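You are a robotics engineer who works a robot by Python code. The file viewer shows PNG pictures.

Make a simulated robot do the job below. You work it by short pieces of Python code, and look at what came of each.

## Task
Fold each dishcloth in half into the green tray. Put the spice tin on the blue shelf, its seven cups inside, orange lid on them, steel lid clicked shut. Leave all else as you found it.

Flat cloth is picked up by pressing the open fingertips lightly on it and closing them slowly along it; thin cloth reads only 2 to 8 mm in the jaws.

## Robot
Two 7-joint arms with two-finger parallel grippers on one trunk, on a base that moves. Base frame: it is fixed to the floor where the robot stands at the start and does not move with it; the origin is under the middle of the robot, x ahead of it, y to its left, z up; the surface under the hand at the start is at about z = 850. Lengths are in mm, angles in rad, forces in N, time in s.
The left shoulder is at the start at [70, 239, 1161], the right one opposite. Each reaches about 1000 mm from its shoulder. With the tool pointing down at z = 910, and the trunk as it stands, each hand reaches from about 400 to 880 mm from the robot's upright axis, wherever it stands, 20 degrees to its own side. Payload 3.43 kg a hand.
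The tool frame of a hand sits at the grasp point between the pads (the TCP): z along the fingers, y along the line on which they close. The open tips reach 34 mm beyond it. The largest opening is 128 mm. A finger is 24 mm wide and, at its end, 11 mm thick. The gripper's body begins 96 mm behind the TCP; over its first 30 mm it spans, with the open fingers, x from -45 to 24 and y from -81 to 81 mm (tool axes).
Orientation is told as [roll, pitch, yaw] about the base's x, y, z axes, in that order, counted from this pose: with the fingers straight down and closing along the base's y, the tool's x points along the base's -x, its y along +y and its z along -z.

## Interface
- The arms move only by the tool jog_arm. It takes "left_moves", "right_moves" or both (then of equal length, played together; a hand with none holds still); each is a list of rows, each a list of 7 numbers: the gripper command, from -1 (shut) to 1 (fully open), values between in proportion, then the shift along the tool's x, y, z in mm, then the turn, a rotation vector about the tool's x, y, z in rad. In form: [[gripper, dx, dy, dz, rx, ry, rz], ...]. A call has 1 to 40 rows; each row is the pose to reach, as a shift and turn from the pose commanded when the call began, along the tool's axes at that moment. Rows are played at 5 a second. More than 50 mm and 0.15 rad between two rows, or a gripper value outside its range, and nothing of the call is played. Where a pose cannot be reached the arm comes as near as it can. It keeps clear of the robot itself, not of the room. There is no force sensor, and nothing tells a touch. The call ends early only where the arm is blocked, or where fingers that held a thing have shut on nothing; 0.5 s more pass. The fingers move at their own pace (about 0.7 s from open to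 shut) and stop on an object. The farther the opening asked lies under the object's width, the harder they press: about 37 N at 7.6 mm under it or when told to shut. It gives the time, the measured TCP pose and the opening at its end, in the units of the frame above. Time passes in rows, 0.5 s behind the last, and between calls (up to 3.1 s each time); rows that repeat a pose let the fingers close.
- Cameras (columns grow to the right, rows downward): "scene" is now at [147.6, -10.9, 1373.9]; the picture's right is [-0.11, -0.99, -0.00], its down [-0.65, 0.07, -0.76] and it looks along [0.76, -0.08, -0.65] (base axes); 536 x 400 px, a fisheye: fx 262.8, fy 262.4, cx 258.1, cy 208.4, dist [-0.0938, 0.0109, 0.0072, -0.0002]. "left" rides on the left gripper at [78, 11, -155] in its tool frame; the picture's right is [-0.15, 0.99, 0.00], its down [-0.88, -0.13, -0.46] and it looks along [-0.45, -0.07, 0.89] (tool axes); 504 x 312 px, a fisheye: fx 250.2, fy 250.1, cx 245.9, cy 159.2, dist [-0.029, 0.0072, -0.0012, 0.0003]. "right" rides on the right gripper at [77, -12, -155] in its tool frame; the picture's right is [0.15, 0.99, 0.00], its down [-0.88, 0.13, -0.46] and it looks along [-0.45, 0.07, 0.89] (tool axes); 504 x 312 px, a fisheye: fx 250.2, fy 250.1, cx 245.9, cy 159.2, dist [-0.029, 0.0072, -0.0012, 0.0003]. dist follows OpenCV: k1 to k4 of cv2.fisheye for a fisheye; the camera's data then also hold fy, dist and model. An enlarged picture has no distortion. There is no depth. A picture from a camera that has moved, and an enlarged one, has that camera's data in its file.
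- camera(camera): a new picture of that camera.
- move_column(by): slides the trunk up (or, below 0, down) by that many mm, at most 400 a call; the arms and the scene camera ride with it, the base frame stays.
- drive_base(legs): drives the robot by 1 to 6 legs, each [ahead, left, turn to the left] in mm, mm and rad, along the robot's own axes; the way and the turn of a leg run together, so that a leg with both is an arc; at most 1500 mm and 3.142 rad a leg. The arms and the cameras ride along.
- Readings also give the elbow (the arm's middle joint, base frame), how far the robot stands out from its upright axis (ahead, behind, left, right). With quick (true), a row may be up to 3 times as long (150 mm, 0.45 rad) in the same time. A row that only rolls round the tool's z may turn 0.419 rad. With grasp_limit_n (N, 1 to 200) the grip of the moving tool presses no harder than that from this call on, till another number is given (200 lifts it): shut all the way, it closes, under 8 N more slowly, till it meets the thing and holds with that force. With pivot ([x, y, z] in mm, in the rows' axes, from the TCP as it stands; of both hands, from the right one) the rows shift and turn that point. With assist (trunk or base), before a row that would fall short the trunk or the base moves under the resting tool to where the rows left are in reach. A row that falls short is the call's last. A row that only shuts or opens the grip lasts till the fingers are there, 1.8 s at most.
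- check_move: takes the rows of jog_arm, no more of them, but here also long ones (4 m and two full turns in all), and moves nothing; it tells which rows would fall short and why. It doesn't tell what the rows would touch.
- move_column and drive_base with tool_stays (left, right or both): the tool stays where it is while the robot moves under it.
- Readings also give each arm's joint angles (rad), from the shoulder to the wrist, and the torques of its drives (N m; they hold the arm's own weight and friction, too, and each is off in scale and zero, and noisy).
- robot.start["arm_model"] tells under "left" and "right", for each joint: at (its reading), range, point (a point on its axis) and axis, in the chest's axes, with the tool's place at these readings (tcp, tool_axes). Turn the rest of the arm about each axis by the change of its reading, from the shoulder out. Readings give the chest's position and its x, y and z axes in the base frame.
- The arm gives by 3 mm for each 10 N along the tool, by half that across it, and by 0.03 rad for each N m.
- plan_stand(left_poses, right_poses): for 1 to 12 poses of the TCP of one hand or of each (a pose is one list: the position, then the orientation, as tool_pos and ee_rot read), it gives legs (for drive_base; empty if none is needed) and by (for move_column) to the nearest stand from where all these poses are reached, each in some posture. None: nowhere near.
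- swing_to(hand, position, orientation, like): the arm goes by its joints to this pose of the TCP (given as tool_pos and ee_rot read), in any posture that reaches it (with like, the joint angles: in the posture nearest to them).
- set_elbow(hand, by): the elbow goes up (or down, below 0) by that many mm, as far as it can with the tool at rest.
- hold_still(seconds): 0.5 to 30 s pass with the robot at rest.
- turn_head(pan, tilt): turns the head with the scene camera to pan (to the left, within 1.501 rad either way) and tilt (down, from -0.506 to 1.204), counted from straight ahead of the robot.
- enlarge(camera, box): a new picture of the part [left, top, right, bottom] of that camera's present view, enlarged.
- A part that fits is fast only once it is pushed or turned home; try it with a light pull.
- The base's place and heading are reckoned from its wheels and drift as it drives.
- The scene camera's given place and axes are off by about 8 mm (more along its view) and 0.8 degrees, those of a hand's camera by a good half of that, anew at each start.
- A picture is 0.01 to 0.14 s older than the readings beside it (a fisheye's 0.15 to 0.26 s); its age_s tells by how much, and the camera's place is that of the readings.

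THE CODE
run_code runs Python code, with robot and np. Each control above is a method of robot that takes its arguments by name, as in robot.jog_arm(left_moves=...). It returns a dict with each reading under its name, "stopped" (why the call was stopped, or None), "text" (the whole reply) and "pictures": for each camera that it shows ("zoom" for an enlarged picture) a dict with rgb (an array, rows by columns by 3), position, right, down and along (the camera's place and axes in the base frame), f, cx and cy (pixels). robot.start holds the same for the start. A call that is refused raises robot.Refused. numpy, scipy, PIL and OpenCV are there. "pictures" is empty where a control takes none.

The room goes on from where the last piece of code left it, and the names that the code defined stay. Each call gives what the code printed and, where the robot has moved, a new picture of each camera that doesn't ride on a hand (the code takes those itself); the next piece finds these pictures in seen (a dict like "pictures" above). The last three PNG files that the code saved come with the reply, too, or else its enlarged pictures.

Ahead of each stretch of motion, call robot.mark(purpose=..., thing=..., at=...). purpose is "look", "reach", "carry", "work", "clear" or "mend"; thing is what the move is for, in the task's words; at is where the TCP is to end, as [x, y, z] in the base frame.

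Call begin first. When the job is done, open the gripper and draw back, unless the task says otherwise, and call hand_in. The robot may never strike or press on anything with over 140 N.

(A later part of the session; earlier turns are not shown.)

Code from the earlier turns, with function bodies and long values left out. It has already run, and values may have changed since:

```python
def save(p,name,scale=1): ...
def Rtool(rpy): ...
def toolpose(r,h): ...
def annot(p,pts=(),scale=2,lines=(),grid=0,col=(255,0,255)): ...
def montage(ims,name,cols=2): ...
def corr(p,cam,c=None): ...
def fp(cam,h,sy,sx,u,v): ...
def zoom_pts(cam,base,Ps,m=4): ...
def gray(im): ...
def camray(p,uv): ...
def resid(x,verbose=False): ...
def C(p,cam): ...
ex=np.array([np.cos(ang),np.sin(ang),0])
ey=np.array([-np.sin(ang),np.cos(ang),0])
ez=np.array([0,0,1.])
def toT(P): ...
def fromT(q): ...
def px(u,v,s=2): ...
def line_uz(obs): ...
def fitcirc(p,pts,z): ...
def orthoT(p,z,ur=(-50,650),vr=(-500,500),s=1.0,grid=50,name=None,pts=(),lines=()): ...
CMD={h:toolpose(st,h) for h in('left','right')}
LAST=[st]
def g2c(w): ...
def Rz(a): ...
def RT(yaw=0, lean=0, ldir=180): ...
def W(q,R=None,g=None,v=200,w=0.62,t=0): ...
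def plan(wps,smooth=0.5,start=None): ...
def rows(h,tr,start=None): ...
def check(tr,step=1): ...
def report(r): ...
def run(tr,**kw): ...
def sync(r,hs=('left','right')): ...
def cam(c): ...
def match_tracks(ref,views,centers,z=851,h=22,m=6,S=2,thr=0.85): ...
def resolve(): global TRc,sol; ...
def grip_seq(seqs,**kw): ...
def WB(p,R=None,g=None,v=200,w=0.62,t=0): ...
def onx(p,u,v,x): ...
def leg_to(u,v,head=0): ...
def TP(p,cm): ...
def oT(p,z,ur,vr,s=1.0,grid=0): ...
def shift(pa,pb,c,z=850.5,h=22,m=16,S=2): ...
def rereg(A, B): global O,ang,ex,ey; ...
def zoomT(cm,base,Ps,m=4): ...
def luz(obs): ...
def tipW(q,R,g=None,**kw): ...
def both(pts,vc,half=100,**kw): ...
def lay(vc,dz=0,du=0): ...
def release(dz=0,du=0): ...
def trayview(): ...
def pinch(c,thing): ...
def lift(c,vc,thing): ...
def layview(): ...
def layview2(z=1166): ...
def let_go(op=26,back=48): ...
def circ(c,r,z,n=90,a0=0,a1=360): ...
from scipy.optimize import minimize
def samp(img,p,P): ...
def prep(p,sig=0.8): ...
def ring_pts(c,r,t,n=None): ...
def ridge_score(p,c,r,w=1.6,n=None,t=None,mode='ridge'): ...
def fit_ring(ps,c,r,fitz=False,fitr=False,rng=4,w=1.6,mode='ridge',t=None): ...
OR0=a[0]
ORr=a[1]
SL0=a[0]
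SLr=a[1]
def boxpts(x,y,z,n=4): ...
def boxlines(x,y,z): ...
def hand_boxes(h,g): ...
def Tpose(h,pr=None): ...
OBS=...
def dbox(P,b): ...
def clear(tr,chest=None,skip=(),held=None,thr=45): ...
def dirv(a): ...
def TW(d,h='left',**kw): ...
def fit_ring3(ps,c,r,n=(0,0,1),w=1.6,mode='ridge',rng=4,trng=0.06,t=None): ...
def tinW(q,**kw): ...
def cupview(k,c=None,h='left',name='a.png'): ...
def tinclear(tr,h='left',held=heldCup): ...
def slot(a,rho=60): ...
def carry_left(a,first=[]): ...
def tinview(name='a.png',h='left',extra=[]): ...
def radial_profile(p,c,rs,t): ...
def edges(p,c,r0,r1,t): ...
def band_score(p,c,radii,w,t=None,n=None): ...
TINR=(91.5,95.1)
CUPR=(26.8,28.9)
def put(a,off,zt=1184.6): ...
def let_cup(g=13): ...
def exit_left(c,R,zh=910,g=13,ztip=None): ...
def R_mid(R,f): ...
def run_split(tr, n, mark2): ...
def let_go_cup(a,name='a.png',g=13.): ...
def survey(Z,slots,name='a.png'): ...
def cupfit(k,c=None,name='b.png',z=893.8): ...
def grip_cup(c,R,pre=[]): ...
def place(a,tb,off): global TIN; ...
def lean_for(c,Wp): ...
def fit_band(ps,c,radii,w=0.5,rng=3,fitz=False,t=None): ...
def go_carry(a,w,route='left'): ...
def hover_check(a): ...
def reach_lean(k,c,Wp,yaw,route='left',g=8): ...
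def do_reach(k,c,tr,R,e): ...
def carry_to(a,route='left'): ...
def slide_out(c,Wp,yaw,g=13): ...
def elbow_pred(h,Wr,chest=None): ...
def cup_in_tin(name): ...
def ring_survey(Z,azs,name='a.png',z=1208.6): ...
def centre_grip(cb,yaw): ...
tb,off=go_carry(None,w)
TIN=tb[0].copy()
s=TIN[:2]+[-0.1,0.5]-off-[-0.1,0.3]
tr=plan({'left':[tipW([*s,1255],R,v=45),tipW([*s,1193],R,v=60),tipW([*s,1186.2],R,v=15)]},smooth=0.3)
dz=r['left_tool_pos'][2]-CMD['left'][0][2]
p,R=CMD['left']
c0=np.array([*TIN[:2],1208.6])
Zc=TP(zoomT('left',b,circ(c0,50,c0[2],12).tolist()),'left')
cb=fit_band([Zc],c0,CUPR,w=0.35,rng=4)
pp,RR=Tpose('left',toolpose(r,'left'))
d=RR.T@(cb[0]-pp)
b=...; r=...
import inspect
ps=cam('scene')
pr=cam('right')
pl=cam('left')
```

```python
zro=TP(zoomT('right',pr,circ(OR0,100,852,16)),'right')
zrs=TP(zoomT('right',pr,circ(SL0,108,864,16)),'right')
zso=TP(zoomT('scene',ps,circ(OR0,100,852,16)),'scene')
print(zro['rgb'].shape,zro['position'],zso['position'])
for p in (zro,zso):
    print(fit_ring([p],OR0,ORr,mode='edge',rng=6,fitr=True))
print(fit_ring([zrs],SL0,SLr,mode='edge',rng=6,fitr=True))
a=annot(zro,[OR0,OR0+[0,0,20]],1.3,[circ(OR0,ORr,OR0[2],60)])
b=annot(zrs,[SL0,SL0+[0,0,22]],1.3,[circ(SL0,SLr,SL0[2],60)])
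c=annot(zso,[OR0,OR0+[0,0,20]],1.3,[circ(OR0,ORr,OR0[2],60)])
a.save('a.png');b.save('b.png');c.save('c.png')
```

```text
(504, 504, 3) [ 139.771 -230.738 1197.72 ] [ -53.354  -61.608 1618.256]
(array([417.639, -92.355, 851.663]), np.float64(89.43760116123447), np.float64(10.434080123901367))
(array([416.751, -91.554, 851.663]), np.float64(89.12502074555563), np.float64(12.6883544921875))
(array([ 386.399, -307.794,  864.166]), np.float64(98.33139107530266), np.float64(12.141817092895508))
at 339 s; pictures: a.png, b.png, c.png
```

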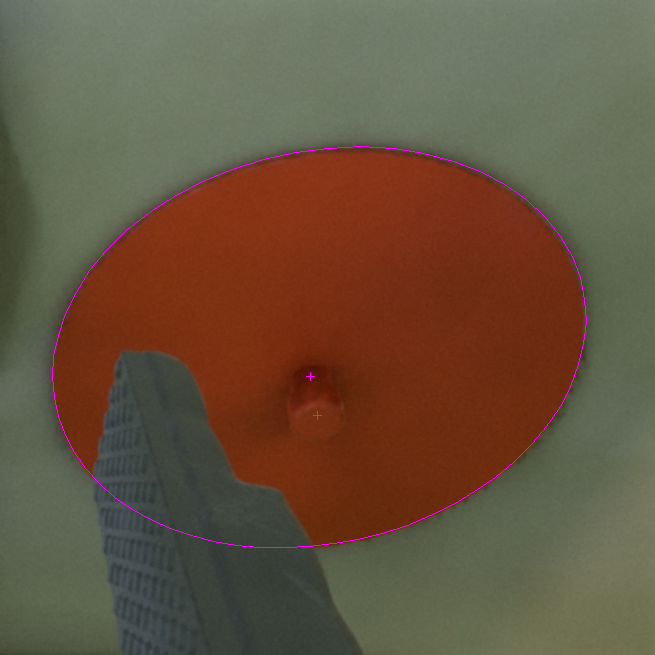

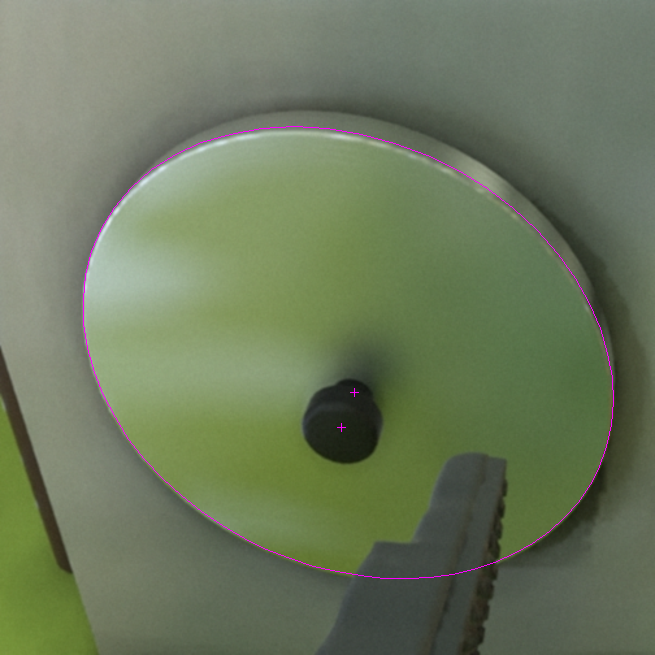

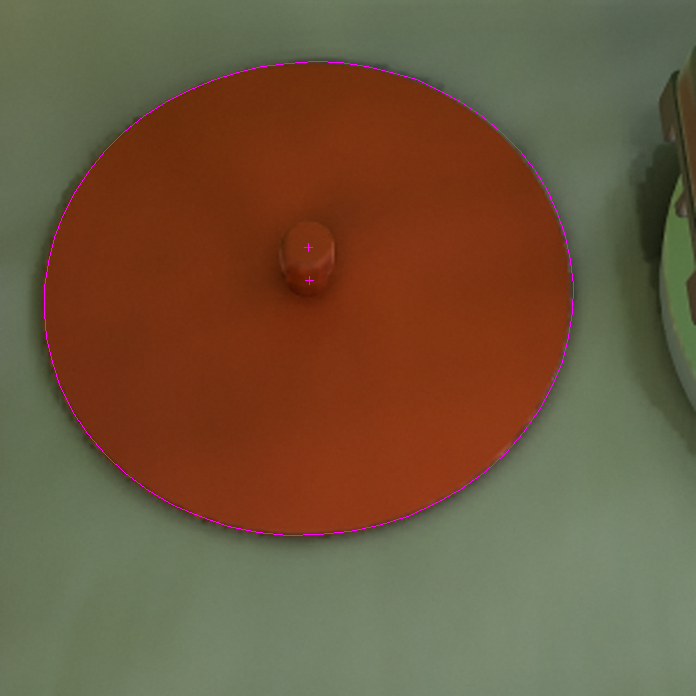

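```python
zp=TP(zoomT('right',pr,np.vstack([circ(OR0,22,852,16),circ(OR0,22,875,16)])),'right')
zk=TP(zoomT('right',pr,np.vstack([circ(SL0,24,864,16),circ(SL0,24,890,16)])),'right')
zps=TP(zoomT('scene',ps,np.vstack([circ(OR0,22,852,16),circ(OR0,22,875,16)])),'scene')
def bright(p,g=2.0):
    q=dict(p);q['rgb']=np.clip(p['rgb'].astype(float)*g,0,255).astype(np.uint8);return q
O1=np.array([417.6,-92.3,852]);S1=np.array([386.4,-307.8,864.2])
ims=[annot(bright(zp),[],1.2),annot(bright(zk,3),[],1.2),annot(bright(zps),[],0.9)]
ims+=[annot(bright(zp),[],1.2,[circ(O1,7,852,30),circ(O1,9,872,30)]),annot(bright(zk,3),[],1.2,[circ(S1,7,864.2,30),circ(S1,13,886,30)]),annot(bright(zps),[],0.9,[circ(OR0+[0,0.7,0],7,852,30),circ(OR0+[0,0.7,0],9,872,30)])]
montage(ims,'a.png',3)
```

```text
at 339 s; pictures: a.png
```

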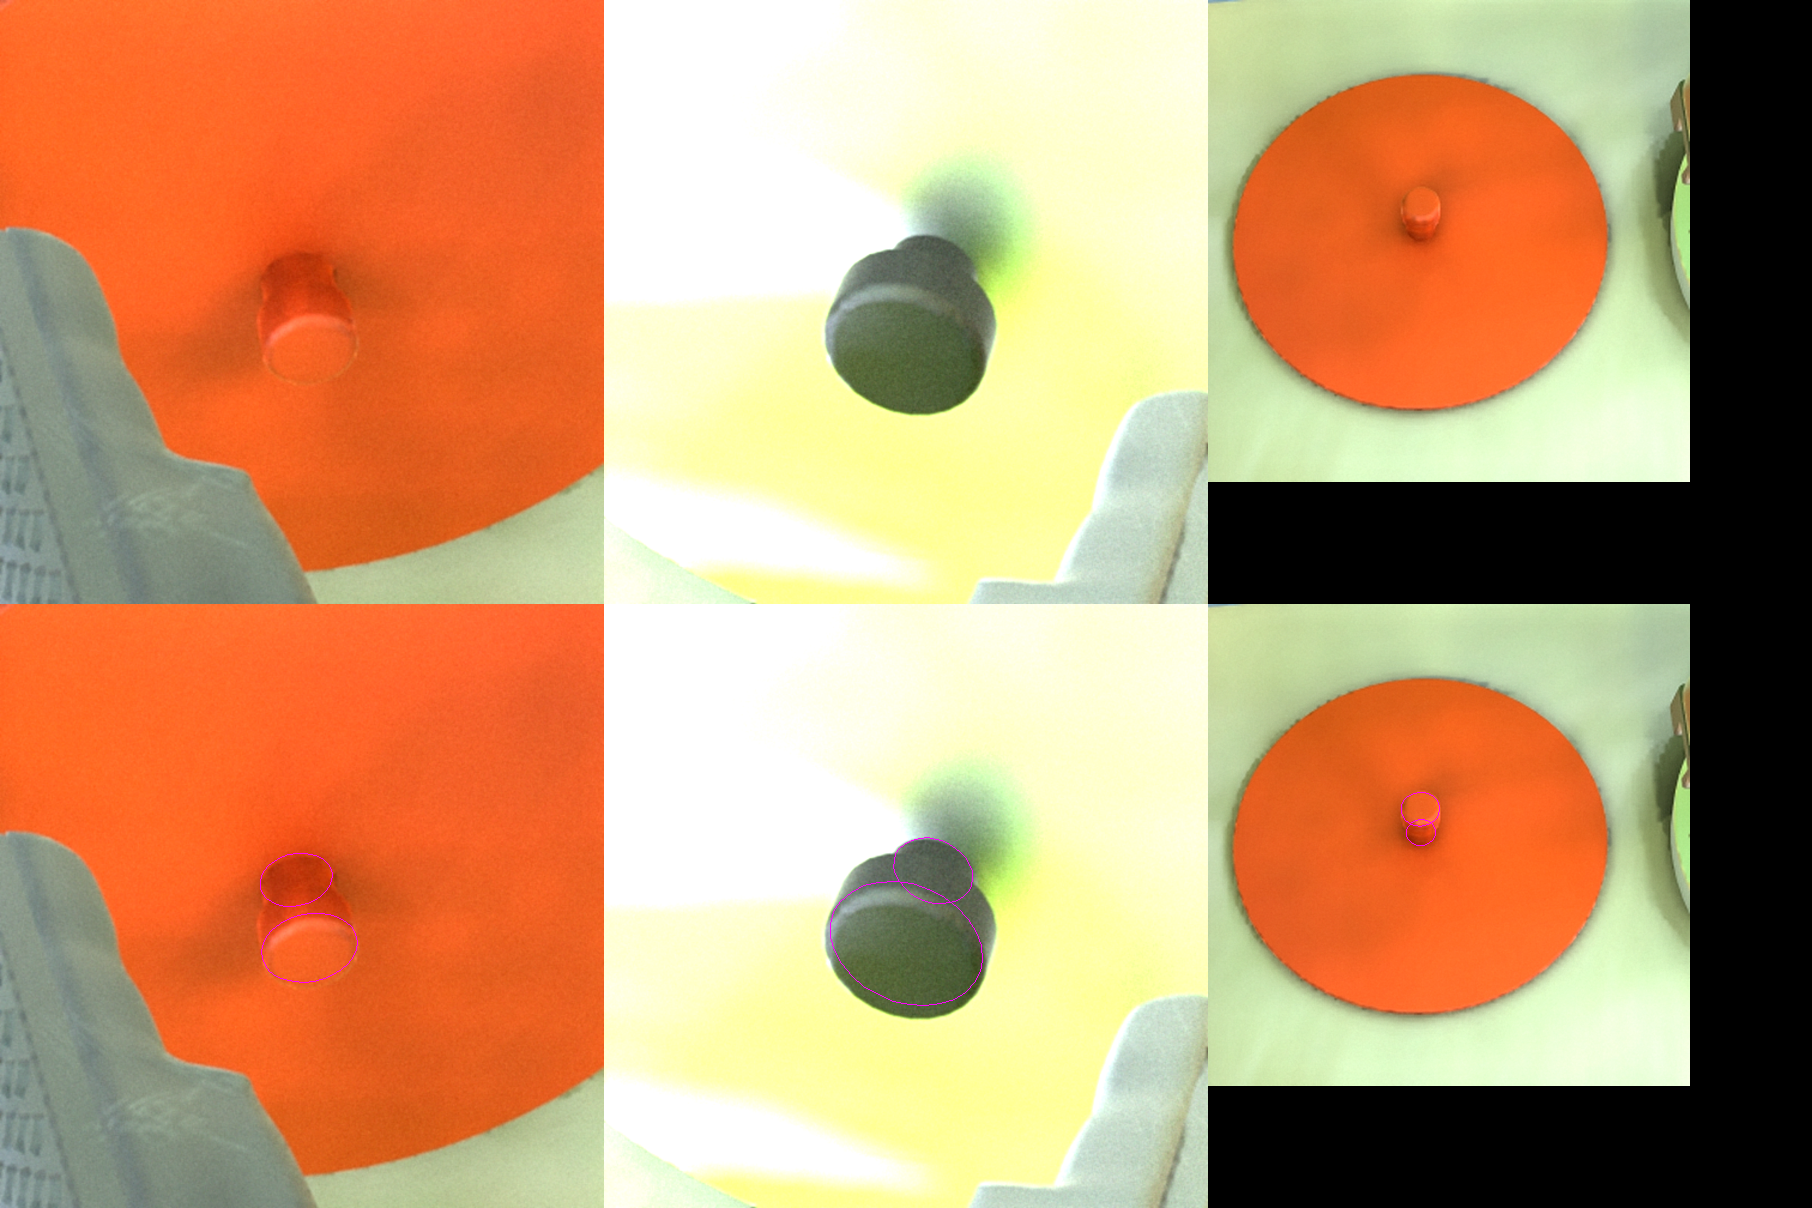

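```python
OR1=np.array([417.1,-91.9,851.8]);SL1=np.array([386.2,-307.7,864.2])
def lidpose(c,yaw,lean,a,gap,dz=0,back=0):
    # TCP (table) for gripping the knob on the axis c (c[2]=lid surface); tip centre lies a beyond the axis; lowest corner gap above the surface
    R=RT(yaw,lean,180+yaw);Rt=np.stack([ex,ey,ez])@R
    tip=np.array(c,float)+a*dirv(yaw)+[0,0,gap+12*np.sin(np.radians(lean))+dz]
    return tip-(34+back)*Rt[:,2],R
print(dirv(20))
oy,ol=-15,37;sy,sl_=8,31
pO,RO=lidpose(OR1,oy,ol,7,3);pS,RS=lidpose(SL1,sy,sl_,7,3)
print(pO,pS)
def heldlid(c,r,p,R,zs):
    Rt=np.stack([ex,ey,ez])@R
    return (np.vstack([circ(c,r,z,48) for z in zs])-p)@Rt
hO=heldlid(OR1,89.2,pO,RO,[850,852]);hS=heldlid(SL1,98,pS,RS,[850,864])
hoO=lidpose(OR1,oy,ol,7,3,dz=6,back=36)[0];hoS=lidpose(SL1,sy,sl_,7,3,dz=6,back=36)[0]
wl=[W((300,120,1295),RT(-50,5),g=20,v=260),W((262,20,1120),RT(-28,22),g=32,v=260),W((300,-55,985),RT(oy,34,180+oy),g=40,v=240),W(hoO,RO,g=42,v=160)]
wr=[W((262,-240,1060),RT(2,22),g=42),W((275,-290,1005),RT(5,27,185),g=48),W((315,-310,965),RS,g=52),W(hoS,RS,g=52,v=160)]
tr=plan({'left':wl,'right':wr})
check(tr);clear(tr,thr=60)
print([np.round(Tpose('left',t[:2])[0]).tolist() for t in tr['left']])
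```

```text
[0.94  0.342 0.   ]
[404.097 -88.416 889.175] [ 375.791 -309.163  902.524]
every row is in reach
left 17 rows; reach 353 581 [('tipA', 'shelf', 21, 6), ('finA', 'shelf', 31, 7), ('elbow', 'shelf', 34, 16), ('wrist', 'shelf', 39, 16), ('fore', 'shelf', 39, 16), ('tipA', 'table', 40, 16), ('tipB', 'table', 40, 16), ('upper', 'shelf', 41, 16), ('tipB', 'shelf', 43, 6), ('ring', 'shelf', 47, 16), ('box', 'shelf', 48, 13), ('body', 'shelf', 49, 10), ('finB', 'shelf', 55, 6), ('fore', 'tray', 58, 16), ('wrist', 'tray', 58, 16)]
right 17 rows; reach 327 447 [('ring', 'shelf', 44, 16), ('wrist', 'shelf', 45, 16), ('box', 'shelf', 47, 14), ('tipA', 'table', 54, 16), ('tipB', 'table', 54, 16)]
[[440.0, 162.0, 1300.0], [412.0, 154.0, 1299.0], [369.0, 141.0, 1297.0], [328.0, 125.0, 1290.0], [300.0, 106.0, 1268.0], [286.0, 84.0, 1231.0], [277.0, 60.0, 1190.0], [270.0, 36.0, 1148.0], [269.0, 13.0, 1108.0], [276.0, -8.0, 1069.0], [287.0, -29.0, 1031.0], [301.0, -47.0, 998.0], [320.0, -61.0, 972.0], [342.0, -69.0, 954.0], [364.0, -76.0, 938.0], [378.0, -81.0, 928.0], [383.0, -83.0, 924.0]]
at 339 s; pictures: scene
```

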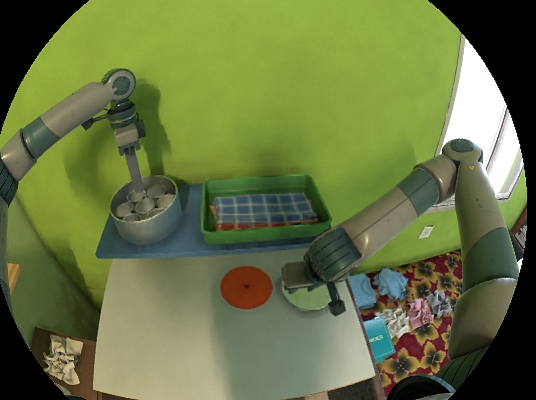

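```python
OBS['tin']=((356,546),(70,260),(1160,1240))
oy,ol=10,36
pO,RO=lidpose(OR1,oy,ol,7,3);hO=heldlid(OR1,89.2,pO,RO,[850,852])
hoO=lidpose(OR1,oy,ol,7,3,dz=6,back=36)[0]
def lidW(c,yaw,lean,g=None,a=7,gap=3,**kw):
    p,R=lidpose(c,yaw,lean,a,gap);return W(p,R,g,**kw)
RV=RT(-70,35,110);pV=np.array([394,322,1338.])
wl=[W((440,200,1315),RT(-66,8,112),g=40,v=200),W((415,270,1332),RT(-68,24,111),g=80),W(pV,RV,g=104)]
wr=[W((280,-160,1020),RT(4,28,184),g=40,v=200),W((325,-112,968),RO,g=42),W(hoO,RO,g=42,v=160)]
tr1=plan({'left':wl,'right':wr})
check(tr1);clear(tr1,thr=60)
print(tinclear(tr1,'left',boxpts((-12,12),(-20,20),(7,34),n=5)))
st={'right':tr1['right'][-1]}
wr2=[W(pO,RO,g=18),lidW(OR1+[-8,0,18],oy,ol),lidW((270,-60,900),oy,ol),lidW((212,-10,980),oy,ol),lidW((205,60,1160),15,ol),lidW((225,100,1275),20,ol),lidW((400,150,1285),25,ol),lidW((451,165,1256),25,ol),lidW((451,165,1211),25,ol)]
tr2=plan({'right':wr2},start=st)
full={'right':tr1['right']+tr2['right']}
check(full,step=2);clear(tr2,held={'right':hO},thr=60,skip=('tin',))
```

```text
every row is in reach
left 10 rows; reach 553 591 [('tipA', 'tin', 27, 0), ('tipB', 'tin', 27, 0), ('finA', 'tin', 54, 0), ('finB', 'tin', 54, 0)]
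right 10 rows; reach 331 497 [('fore', 'shelf', 33, 9), ('wrist', 'shelf', 37, 9), ('fore', 'tray', 38, 9), ('tipA', 'table', 40, 9), ('tipB', 'table', 40, 9), ('ring', 'shelf', 45, 9), ('box', 'shelf', 49, 6), ('wrist', 'tray', 56, 9)]
[73, 69, 62, 54, 51, 56, 67, 78, 86, 90]
every row is in reach
right 26 rows; reach 351 589 [('held', 'table', 18, 2), ('tipA', 'table', 23, 2), ('tipB', 'table', 23, 2), ('fore', 'shelf', 26, 1), ('fore', 'tray', 34, 1), ('held', 'shelf', 34, 13), ('wrist', 'shelf', 35, 0), ('finA', 'table', 44, 2), ('finB', 'table', 44, 2), ('ring', 'shelf', 47, 0), ('held', 'tray', 54, 13), ('wrist', 'tray', 55, 0), ('tipA', 'shelf', 55, 25), ('tipB', 'shelf', 55, 25), ('elbow', 'tray', 59, 5)]
at 339 s; pictures: scene
```

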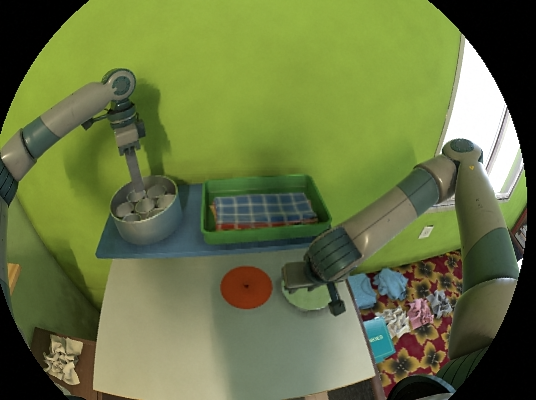

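```python
oy,ol=10,41
pO,RO=lidpose(OR1,oy,ol,7,3);hO=heldlid(OR1,89.2,pO,RO,[850,852])
hoO=lidpose(OR1,oy,ol,7,3,dz=6,back=34)[0]
wl=[W((440,200,1315),RT(-66,8,112),g=40,v=200),W((415,270,1332),RT(-68,24,111),g=80),W(pV,RV,g=104)]
wr=[W((282,-160,1015),RT(4,30,184),g=40,v=200),W((325,-112,962),RO,g=42),W(hoO,RO,g=42,v=160)]
tr1=plan({'left':wl,'right':wr})
r=check(tr1);clear(tr1,thr=60)
assert 'every row' in r['text']
robot.mark(purpose='reach',thing='orange lid',at=fromT(pO).tolist())
r=run(tr1)
print(toT(r['right_elbow']),toT(r['left_elbow']),r['right_joint angles'])
cam('right');pr=cam('right');save(pr,'r.png',2)
cam('left');pl=cam('left');save(pl,'l.png',2)
```

```text
every row is in reach
left 10 rows; reach 553 591 [('tipA', 'tin', 27, 0), ('tipB', 'tin', 27, 0), ('finA', 'tin', 54, 0), ('finB', 'tin', 54, 0)]
right 10 rows; reach 331 492 [('tipA', 'table', 36, 9), ('tipB', 'table', 36, 9), ('fore', 'shelf', 43, 9), ('fore', 'tray', 45, 9), ('finA', 'table', 56, 9), ('finB', 'table', 56, 9), ('box', 'shelf', 59, 3)]
left T [ 394.8  322.2 1337.4] err [ 0.8  0.2 -0.6] rot err [-0.     0.002  0.002] grip 104.4 elbow [  53.  580. 1420.] q [1.621, 1.218, -1.274, 1.73, 2.021, -1.421, -0.653]
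right T [380.9 -98.6 919.7] err [ 0.8 -0.2 -0.3] rot err [ 0.003  0.003 -0.001] grip 41.4 elbow [ 277. -390. 1307.] q [1.393, 0.288, -2.283, 1.937, -2.862, 1.196, -1.054]
t 342.6 chest [-192.4  -47.2 1401.6]
[ 277.007 -389.624 1307.   ] [  52.789  579.68  1420.   ] [1.393, 0.288, -2.283, 1.937, -2.862, 1.196, -1.054]
at 343 s; pictures: scene, r.png, l.png
```

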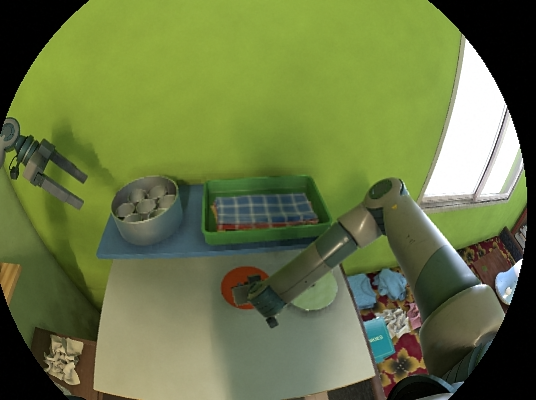

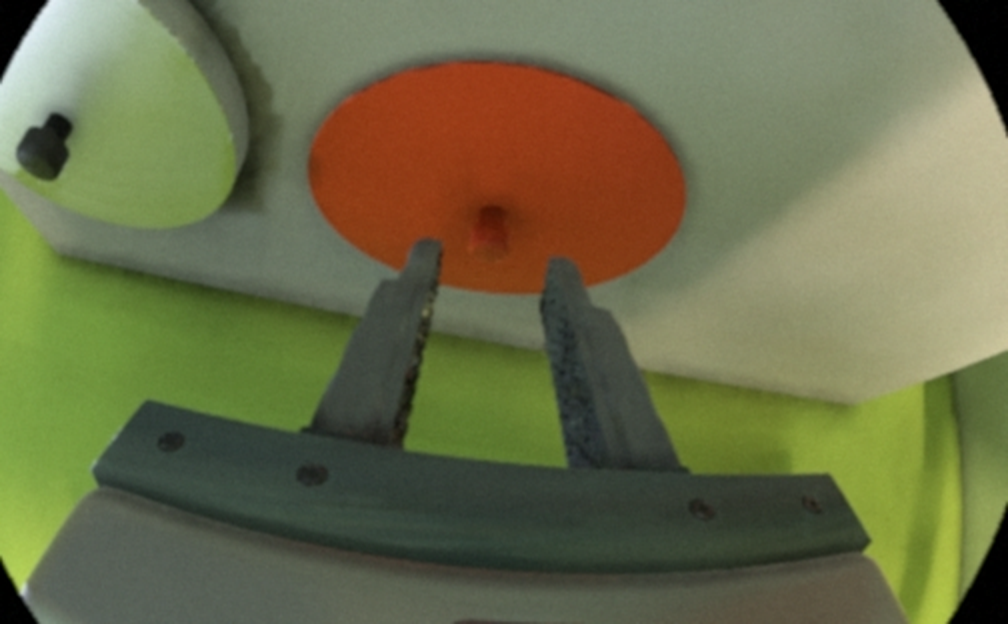

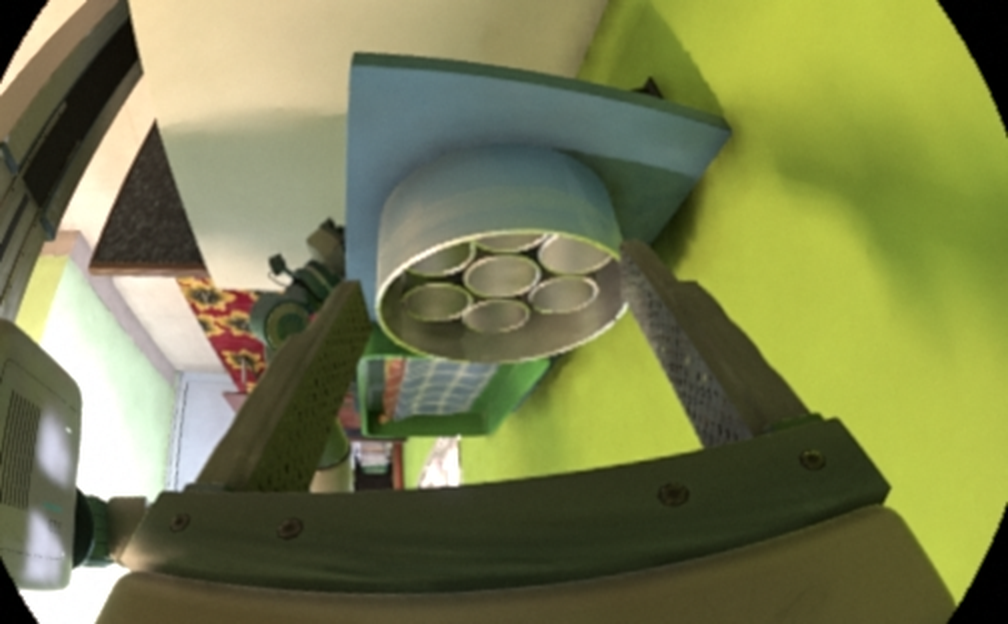

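```python
zro2=TP(zoomT('right',pr,circ(OR1,100,852,16)),'right')
zp2=TP(zoomT('right',pr,np.vstack([circ(OR1,25,852,16),circ(OR1,25,885,16)])),'right')
zk2=TP(zoomT('right',pr,np.vstack([circ(SL1,24,864,16),circ(SL1,24,890,16)])),'right')
print(fit_ring([zro2],OR1,ORr,mode='edge',rng=6),fit_ring([zro2],OR1,ORr,mode='edge',rng=6,fitr=True),fit_ring([zro2],OR1,ORr,mode='edge',rng=6,fitz=True))
print('both',fit_ring([zro,zro2,zso],OR1,ORr,mode='edge',rng=3,fitz=True,fitr=True))
ps=cam('scene')
ztl=TP(zoomT('left',pl,np.vstack([circ(TIN,104,1160,16),circ(TIN,104,1250,16)])),'left')
zts=TP(zoomT('scene',ps,np.vstack([circ(TIN,104,1160,16),circ(TIN,104,1250,16)])),'scene')
print(TIN,TINR)
for p in(ztl,zts): print(fit_band([p],TIN,TINR),fit_ring([p],TIN,93.3,rng=3))
ims=[annot(bright(zp2,1.6),[],1.2,[circ(OR1,7,851.8,30),circ(OR1,9,872,30)]),annot(bright(zk2,1.8),[],1.2,[circ(SL1,7,864.2,30),circ(SL1,14,888,30),circ(SL1,14,875,30)]),annot(zro2,[],1.2,[circ(OR1,ORr,851.8,60)]),
 annot(ztl,[],1.2,[circ(TIN,95.1,1238,60),circ(TIN,95.1,1160,60)]),annot(zts,[],1.1,[circ(TIN,95.1,1238,60),circ(TIN,95.1,1160,60)])]
montage(ims,'a.png',3)
```

```text
(array([420.028, -93.492, 851.8  ]), np.float64(89.21149385264843), np.float64(9.988981246948242)) (array([420.452, -93.357, 851.8  ]), np.float64(89.93537105644903), np.float64(10.39223861694336)) (array([418.866, -93.722, 852.928]), np.float64(89.21149385264843), np.float64(10.417329788208008))
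both (array([415.884, -92.618, 853.629]), np.float64(88.8714913740585), np.float64(10.283393859863281))
[ 451.042  164.816 1238.   ] (91.5, 95.1)
(array([ 451.225,  163.366, 1238.   ]), np.float64(10.943096160888672)) (array([ 451.142,  163.239, 1238.   ]), 93.3, np.float64(6.228800296783447))
(array([ 450.993,  164.974, 1238.   ]), np.float64(10.865018844604492)) (array([ 450.956,  164.85 , 1238.   ]), 93.3, np.float64(6.933882713317871))
at 343 s; pictures: a.png
```

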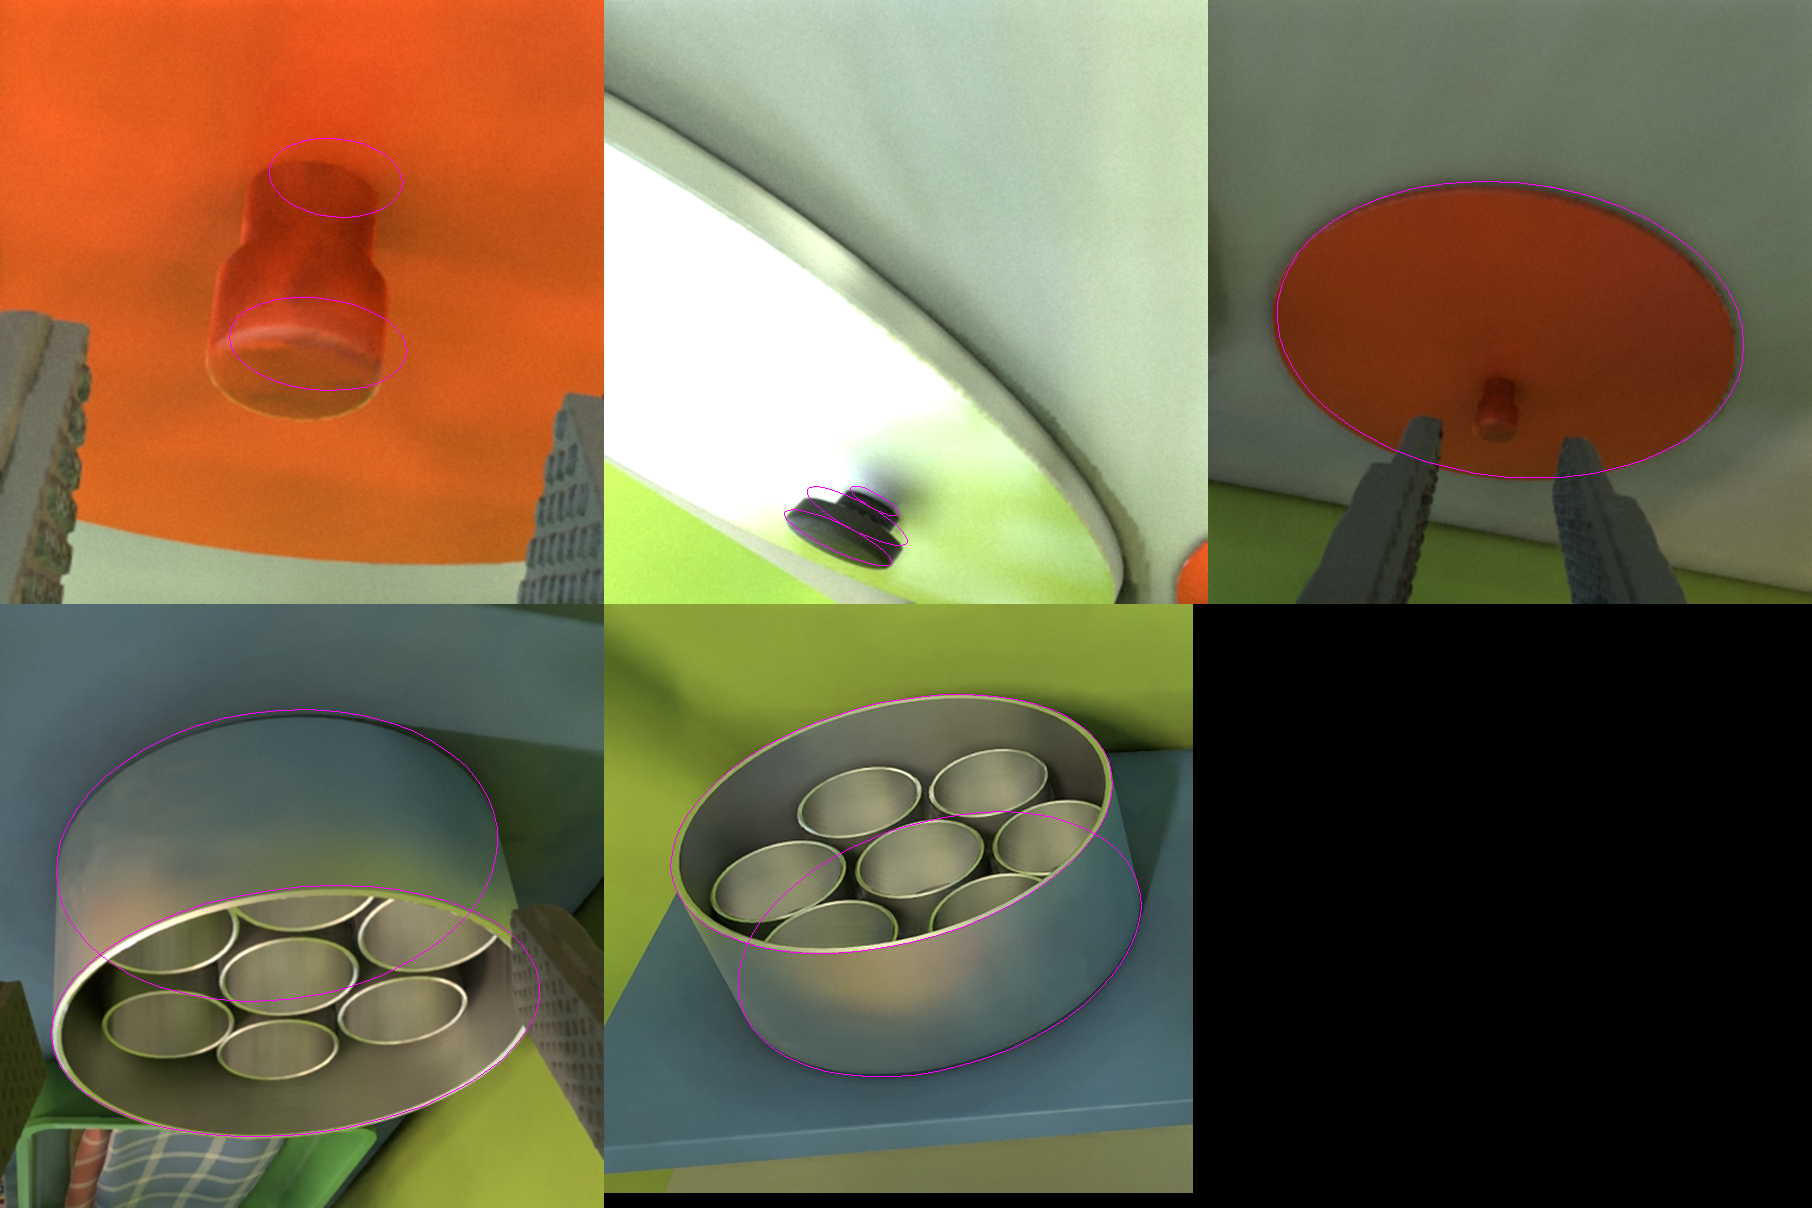

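```python
OR2=np.array([418.3,-93.8,853.2])
pO,RO=lidpose(OR2,oy,ol,7,2.5);hO=heldlid(OR2,89.2,pO,RO,[851,853.2])
tr=plan({'right':[W(pO,RO,g=34,v=70)]},smooth=0.4)
clear(tr,thr=50)
p_,R_,_=tr['right'][-1]
tr['right']+=[(p_,R_,26.),(p_,R_,19.),(p_,R_,0.)]
r=run(tr,grasp_limit_n=200)
print(r['right_joint torques'])
cam('right');pr=cam('right')
zg=TP(zoomT('right',pr,circ(OR2,100,852,16)),'right');zp3=TP(zoomT('right',pr,np.vstack([circ(OR2,25,852,16),circ(OR2,25,885,16)])),'right')
print(fit_ring([zg],OR2,ORr,mode='edge',rng=4,fitz=True),fit_ring3([zg],OR2,ORr,mode='edge'))
montage([annot(bright(zg,1.6),[],1.4,[circ(OR2,ORr,853.2,60)]),annot(bright(zp3,1.6),[],1.4)],'a.png',2)
```

```text
right 5 rows; reach 497 530 [('tipA', 'table', 6, 4), ('tipB', 'table', 6, 4), ('finA', 'table', 25, 4), ('finB', 'table', 25, 4), ('fore', 'shelf', 26, 4), ('fore', 'tray', 34, 4)]
left T [ 394.5  322.  1337.6] err [ 0.5  0.  -0.4] rot err [-0.     0.     0.002] grip 104.4 elbow [  53.  580. 1420.] q [1.623, 1.218, -1.274, 1.728, 2.021, -1.422, -0.651]
right T [403.8 -97.1 888.9] err [ 0.6 -0.6 -0.3] rot err [-0.001 -0.003 -0.002] grip 16.6 elbow [ 290. -341. 1325.] q [1.452, 0.162, -2.463, 1.812, -2.869, 1.072, -0.869]
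t 345.2 chest [-192.7  -46.9 1400.7]
[21.35, -0.49, 4.52, 0.74, -0.2, 0.19, -0.07]
(array([418.623, -94.551, 853.209]), np.float64(89.21149385264843), np.float64(9.90000057220459)) (array([418.719, -94.542, 853.13 ]), array([-0.001, -0.001,  1.   ]), np.float64(9.903120994567871))
at 345 s; pictures: scene, a.png
```

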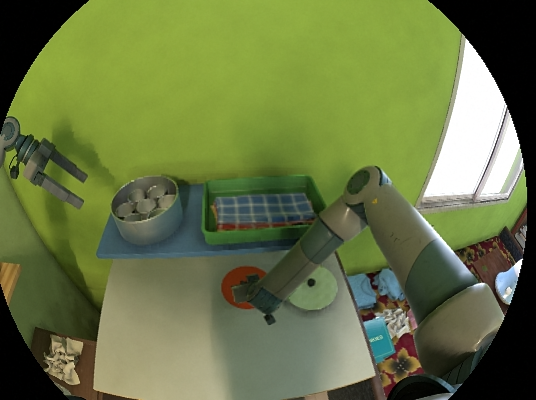

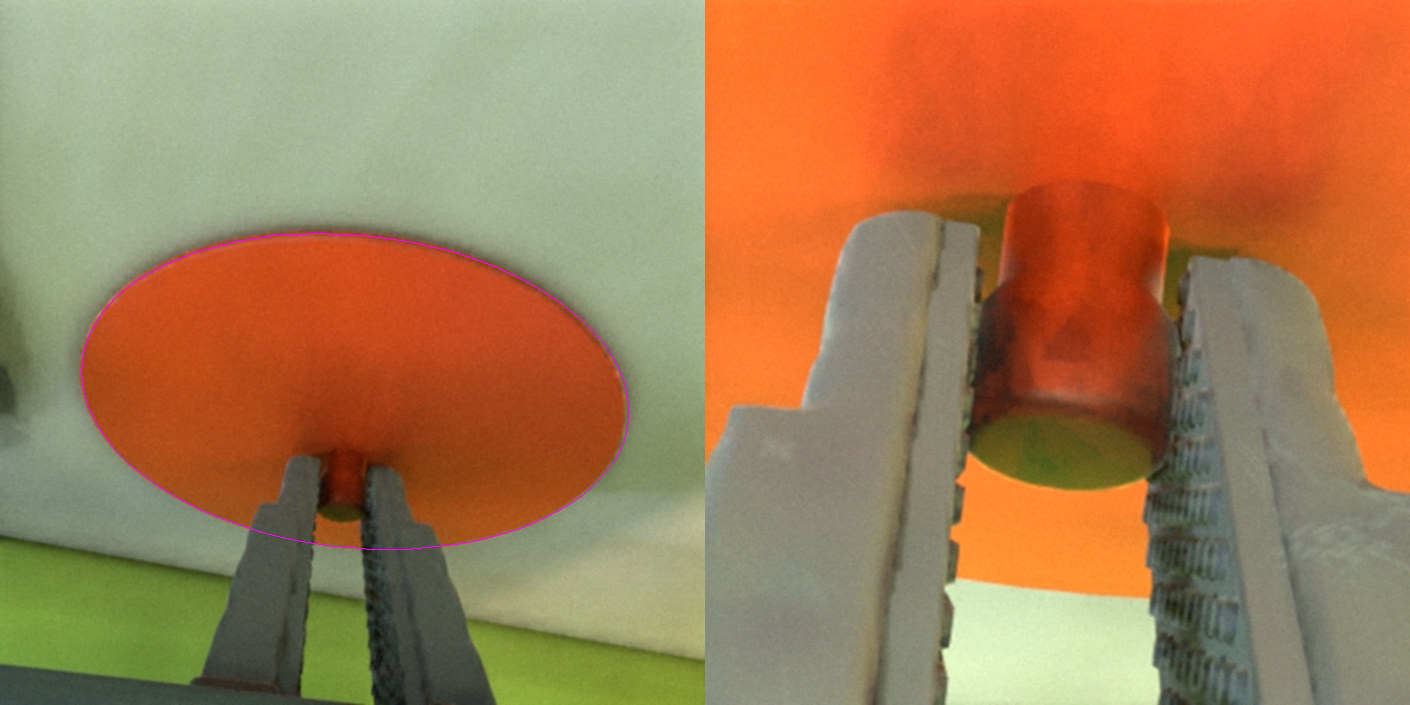

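```python
def lidW(c,yaw,lean,g=None,a=7,gap=2.5,**kw):
    p,R=lidpose(c,yaw,lean,a,gap);return W(p,R,g,**kw)
wr=[lidW(OR2+[-12,0,13],oy,ol,v=70),lidW((275,-58,892),oy,ol,v=220),lidW((206,5,965),oy,ol,v=230),lidW((200,68,1160),14,ol,v=240),lidW((215,100,1278),19,ol,v=230),lidW((385,146,1280),25,ol,v=220),lidW((451,165,1258),25,ol,v=120)]
wl=[WB(CMD['left'][0],CMD['left'][1],g=104) for _ in wr]
for w in wl[-2:]: w['g']=124
tr=plan({'left':wl,'right':wr})
r=check(tr);clear({'right':tr['right']},held={'right':hO},thr=50,skip=('tin',));print(tinclear(tr,'right',hO)[-12:])
def handgap(tr):
    out=[]
    for (pl_,Rl,gl),(pr_,Rr,gr) in zip(tr['left'],tr['right']):
        a,Ra=Tpose('left',(pl_,Rl));b,Rb=Tpose('right',(pr_,Rr))
        A=np.vstack([boxpts(*x,n=4) for x in hand_boxes('left',gl).values()])@Ra.T+a
        B=np.vstack([boxpts(*x,n=4) for x in hand_boxes('right',gr).values()]+[HELD])@Rb.T+b
        out.append(round(float(np.linalg.norm(A[:,None]-B[None],axis=2).min())))
    return out
HELD=hO;print(handgap(tr)[-10:])
```

```text
every row is in reach
right 24 rows; reach 349 573 [('held', 'table', 3, 0), ('tipA', 'table', 8, 0), ('tipB', 'table', 8, 0), ('fore', 'shelf', 23, 0), ('finA', 'table', 28, 0), ('finB', 'table', 28, 0), ('fore', 'tray', 28, 0), ('held', 'shelf', 39, 12)]
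[82, 74, 62, 48, 39, 39, 39, 36, 30, 24, 19, 18]
[148, 117, 89, 68, 58, 60, 67, 76, 83, 86]
at 345 s; pictures: scene
```

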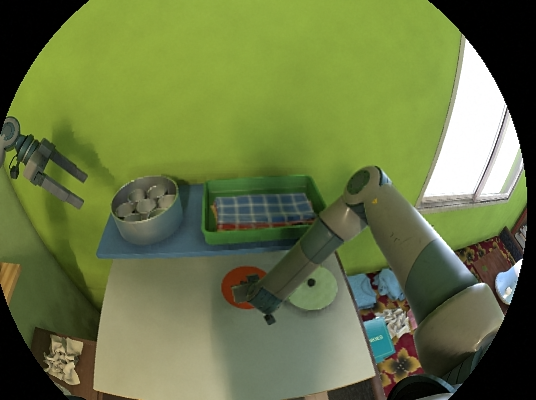

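```python
robot.mark(purpose='carry',thing='orange lid',at=fromT(lidpose((451,165,1211),25,ol,7,2.5)[0]).tolist())
r=run(tr)
cam('right');pr=cam('right');cam('left');pl=cam('left');ps=cam('scene')
def lidviews(zl):
    P=np.vstack([circ(TIN,104,1200,16),circ(TIN,104,zl+12,16)])
    return [TP(zoomT(c,p,P),c) for c,p in(('right',pr),('left',pl),('scene',ps))]
V=lidviews(1258)
c0=np.array([451,165,1258.])
montage([annot(p,[],700/p['rgb'].shape[0],[circ(c0,ORr,1258,60),circ(TIN,91.5,1238,60)]) for p in V],'a.png',3)
save(pr,'r.png',2)
```

```text
left T [ 394.6  322.5 1337.6] err [ 0.6  0.5 -0.4] rot err [-0.002  0.004  0.002] grip 124.6 elbow [  53.  580. 1420.] q [1.623, 1.216, -1.272, 1.728, 2.023, -1.424, -0.649]
right T [ 438.5  158.3 1293.5] err [ 1.4 -0.2 -0.5] rot err [-0.004  0.002  0.002] grip 16.6 elbow [ 285. -247. 1505.] q [1.824, -0.03, -1.662, 1.646, -2.03, 1.248, -1.777]
t 350.6 chest [-192.2  -46.  1400.8]
at 351 s; pictures: scene, r.png
```

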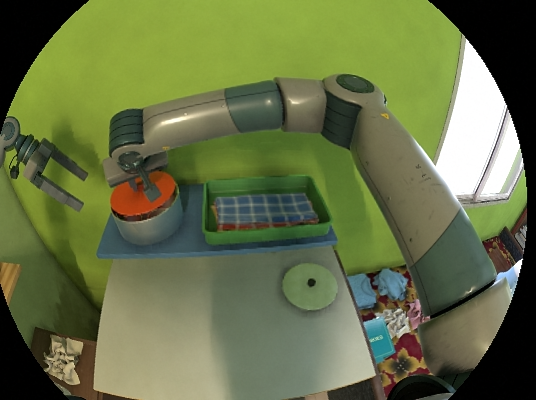

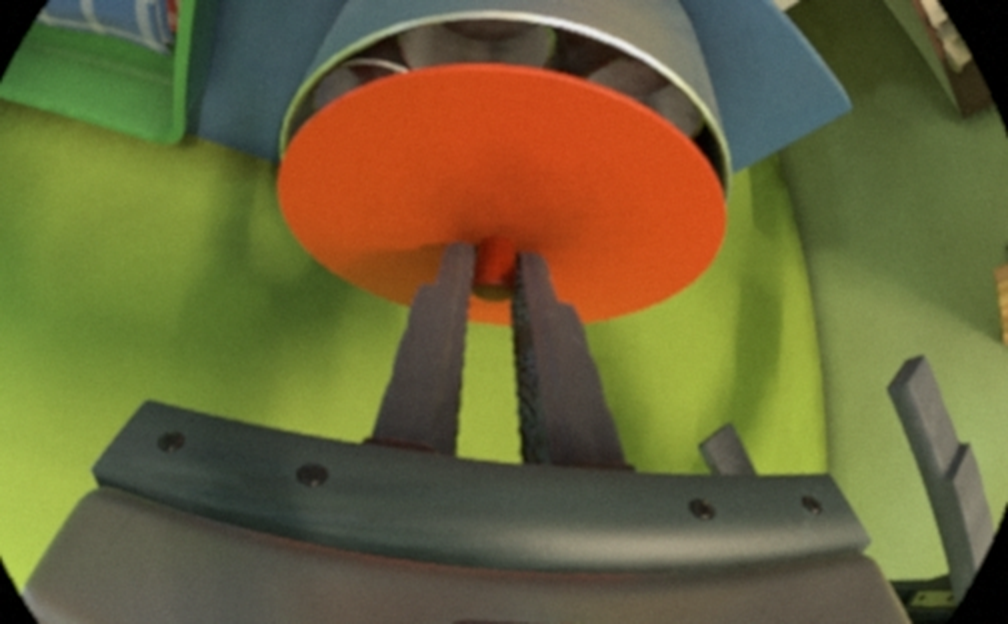

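```python
montage([annot(p,[],620/p['rgb'].shape[0],[circ(c0,ORr,1258,60),circ(TIN,91.5,1238,60)]) for p in V],'a.png',3)
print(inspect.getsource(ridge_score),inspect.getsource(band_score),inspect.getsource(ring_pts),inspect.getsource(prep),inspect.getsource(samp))
for p in V: print(p['rgb'].shape,p['position'],p['f'])
```

```text
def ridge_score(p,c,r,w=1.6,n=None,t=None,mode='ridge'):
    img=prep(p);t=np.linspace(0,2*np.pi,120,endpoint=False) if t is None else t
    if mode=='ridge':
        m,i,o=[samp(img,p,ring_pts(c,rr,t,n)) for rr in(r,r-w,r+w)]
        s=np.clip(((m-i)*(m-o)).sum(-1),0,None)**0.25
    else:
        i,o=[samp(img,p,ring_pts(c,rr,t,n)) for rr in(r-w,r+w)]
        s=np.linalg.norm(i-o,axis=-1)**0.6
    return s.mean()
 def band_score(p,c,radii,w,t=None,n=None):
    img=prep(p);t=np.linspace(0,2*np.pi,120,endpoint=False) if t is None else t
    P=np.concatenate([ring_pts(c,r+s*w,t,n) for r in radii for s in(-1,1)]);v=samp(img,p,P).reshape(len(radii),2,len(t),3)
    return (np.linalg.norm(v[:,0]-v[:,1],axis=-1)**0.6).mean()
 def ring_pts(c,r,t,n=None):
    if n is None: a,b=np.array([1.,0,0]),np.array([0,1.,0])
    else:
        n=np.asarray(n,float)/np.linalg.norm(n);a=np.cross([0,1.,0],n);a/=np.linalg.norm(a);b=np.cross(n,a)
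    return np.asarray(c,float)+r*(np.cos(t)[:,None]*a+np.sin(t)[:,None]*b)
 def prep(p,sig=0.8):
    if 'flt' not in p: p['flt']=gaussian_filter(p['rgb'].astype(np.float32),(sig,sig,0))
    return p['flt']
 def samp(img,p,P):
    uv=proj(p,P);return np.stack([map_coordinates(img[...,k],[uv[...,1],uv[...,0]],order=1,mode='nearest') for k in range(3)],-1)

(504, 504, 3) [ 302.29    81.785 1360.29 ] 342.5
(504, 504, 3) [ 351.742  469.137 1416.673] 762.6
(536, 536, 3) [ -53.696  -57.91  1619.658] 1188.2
at 351 s; pictures: a.png
```

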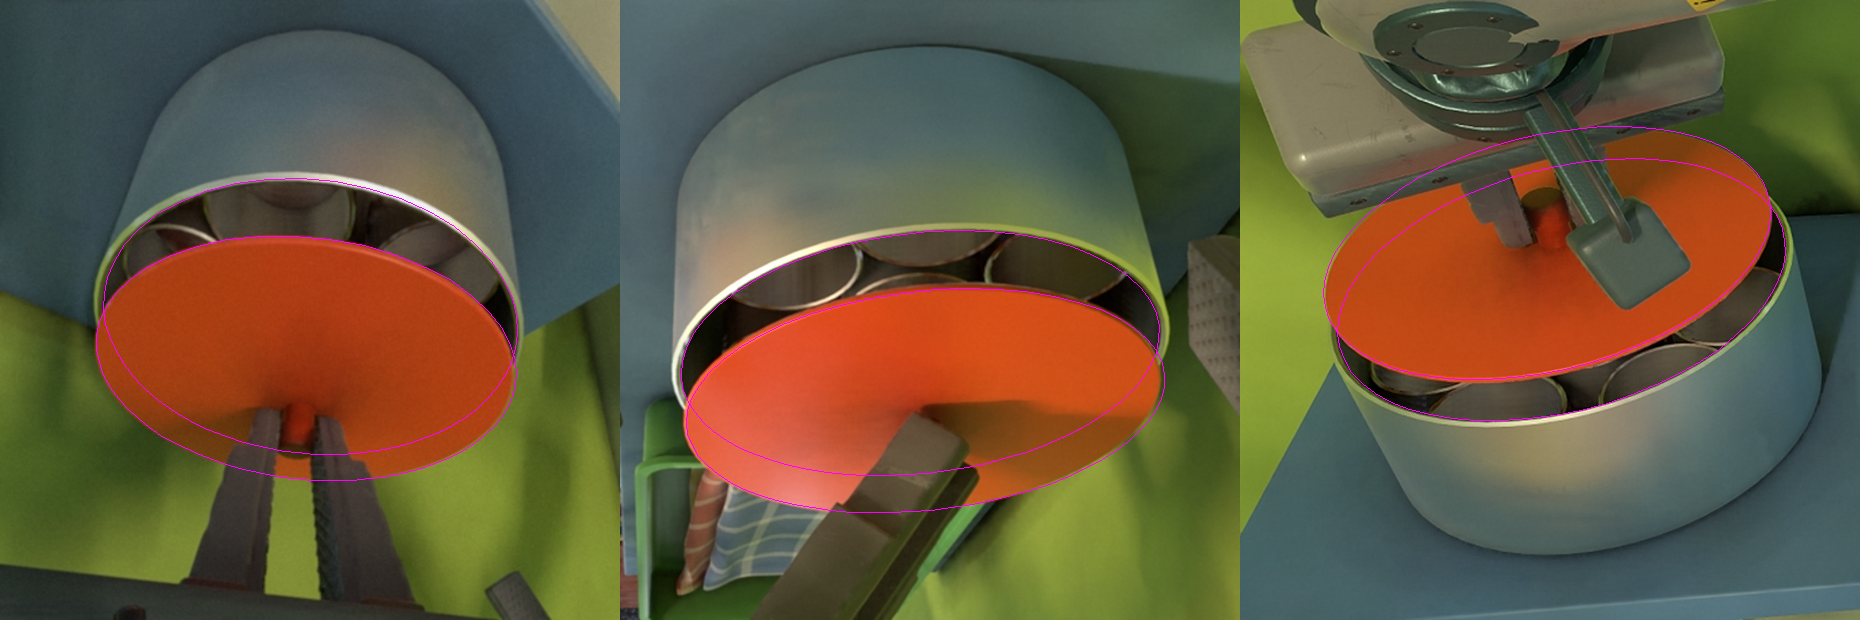

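```python
def az(p,c): d=p['position']-c;return np.arctan2(d[1],d[0])
def arc(p,c,half,n=60,far=False): return az(p,c)+(np.pi if far else 0)+np.radians(np.linspace(-half,half,n))
def edge_sc(p,c,r,t,w,n=None):
    img=prep(p);i,o=[samp(img,p,ring_pts(c,rr,t,n)) for rr in(r-w,r+w)]
    return (np.linalg.norm(i-o,axis=-1)**0.6).mean()
def nm(f,x0,step=0.5):
    x0=np.array(x0,float);return minimize(f,x0,method='Nelder-Mead',options=dict(initial_simplex=np.vstack([x0,x0+step*np.eye(len(x0))]),xatol=0.02,fatol=1e-4,maxiter=3000))
def tin_off(p,half=85): return fit_band([p],TIN,TINR,t=arc(p,TIN,half),rng=3)[0]-TIN
offs=[tin_off(p) for p in V];print(np.round(offs,2))
def orfit(V,offs,c0,th=2.2,tilt=True):
    def f(x):
        n=np.array([x[3]/90,x[4]/90,1]) if tilt else None
        return -sum(edge_sc(p,c0+x[:3]+o-[0,0,th],ORr,arc(p,c0,60),0.8,n)+edge_sc(p,c0+x[:3]+o,ORr,arc(p,c0,100,100,True),0.8,n)*1.6 for p,o in zip(V,offs))
    rs=np.random.RandomState(1);S=sorted([nm(f,rs.uniform(-1.5,1.5,5)) for _ in range(6)],key=lambda s:s.fun)
    return [(np.round(s.x,2),round(s.fun,2)) for s in S[:3]]
print(orfit(V,offs,c0));print(orfit(V,[np.zeros(3)]*3,c0))
for p,o in zip(V,offs): print(orfit([p],[o],c0,tilt=False)[0])
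```

```text
[[ 1.44 -0.27  0.  ]
 [-0.2   0.9   0.  ]
 [-0.11  0.07  0.  ]]
[(array([-0.72, -0.45,  0.25,  1.05,  0.42]), np.float64(-83.32)), (array([-0.71, -0.45,  0.25,  1.05,  0.42]), np.float64(-83.32)), (array([-0.71, -0.45,  0.25,  1.05,  0.42]), np.float64(-83.32))]
[(array([-0.3 , -0.19, -0.08,  1.07,  0.63]), np.float64(-74.74)), (array([-0.3 , -0.19, -0.08,  1.07,  0.63]), np.float64(-74.74)), (array([-0.31, -0.19, -0.07,  1.07,  0.63]), np.float64(-74.73))]
(array([ 0.3 ,  0.24, -0.21,  0.81, -1.69]), np.float64(-25.11))
(array([-0.92, -2.73, -0.71, -0.69,  4.12]), np.float64(-29.88))
(array([ 3.55,  1.47, -2.64, -5.04, -0.1 ]), np.float64(-30.85))
at 351 s; pictures: none, as the robot has not moved
```

```python
tr=plan({'right':[TW((0.4,0.4,-14),'right',v=50),TW((0.4,0.4,-47.3),'right',v=45)]},smooth=0.4)
r=run(tr);print(r['right_joint torques'])
cam('right');pr=cam('right');cam('left');pl=cam('left');ps=cam('scene')
V=lidviews(1238)
c0=np.array([451,165,1210.8])
montage([annot(p,[],620/p['rgb'].shape[0],[circ(c0,ORr,1210.8,60),circ(TIN,91.5,1238,60)]) for p in V],'a.png',3)
print(np.round([tin_off(p) for p in V],2))
```

```text
left T [ 394.3  322.4 1337.7] err [ 0.3  0.4 -0.3] rot err [-0.002  0.004  0.002] grip 124.6 elbow [  53.  580. 1420.] q [1.621, 1.216, -1.272, 1.728, 2.023, -1.424, -0.649]
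right T [ 438.5  158.6 1247. ] err [ 1.  -0.3  0.3] rot err [-0.001 -0.001  0.001] grip 16.6 elbow [ 291. -245. 1477.] q [1.761, -0.035, -1.714, 1.663, -2.117, 1.22, -1.724]
t 352.7 chest [-192.5  -46.2 1400.8]
[22.51, 1.43, 7.95, -2.51, -0.36, -0.36, -0.13]
[[ 1.88  0.02  0.  ]
 [-0.39  0.77  0.  ]
 [-0.34 -0.09  0.  ]]
at 353 s; pictures: scene, a.png
```

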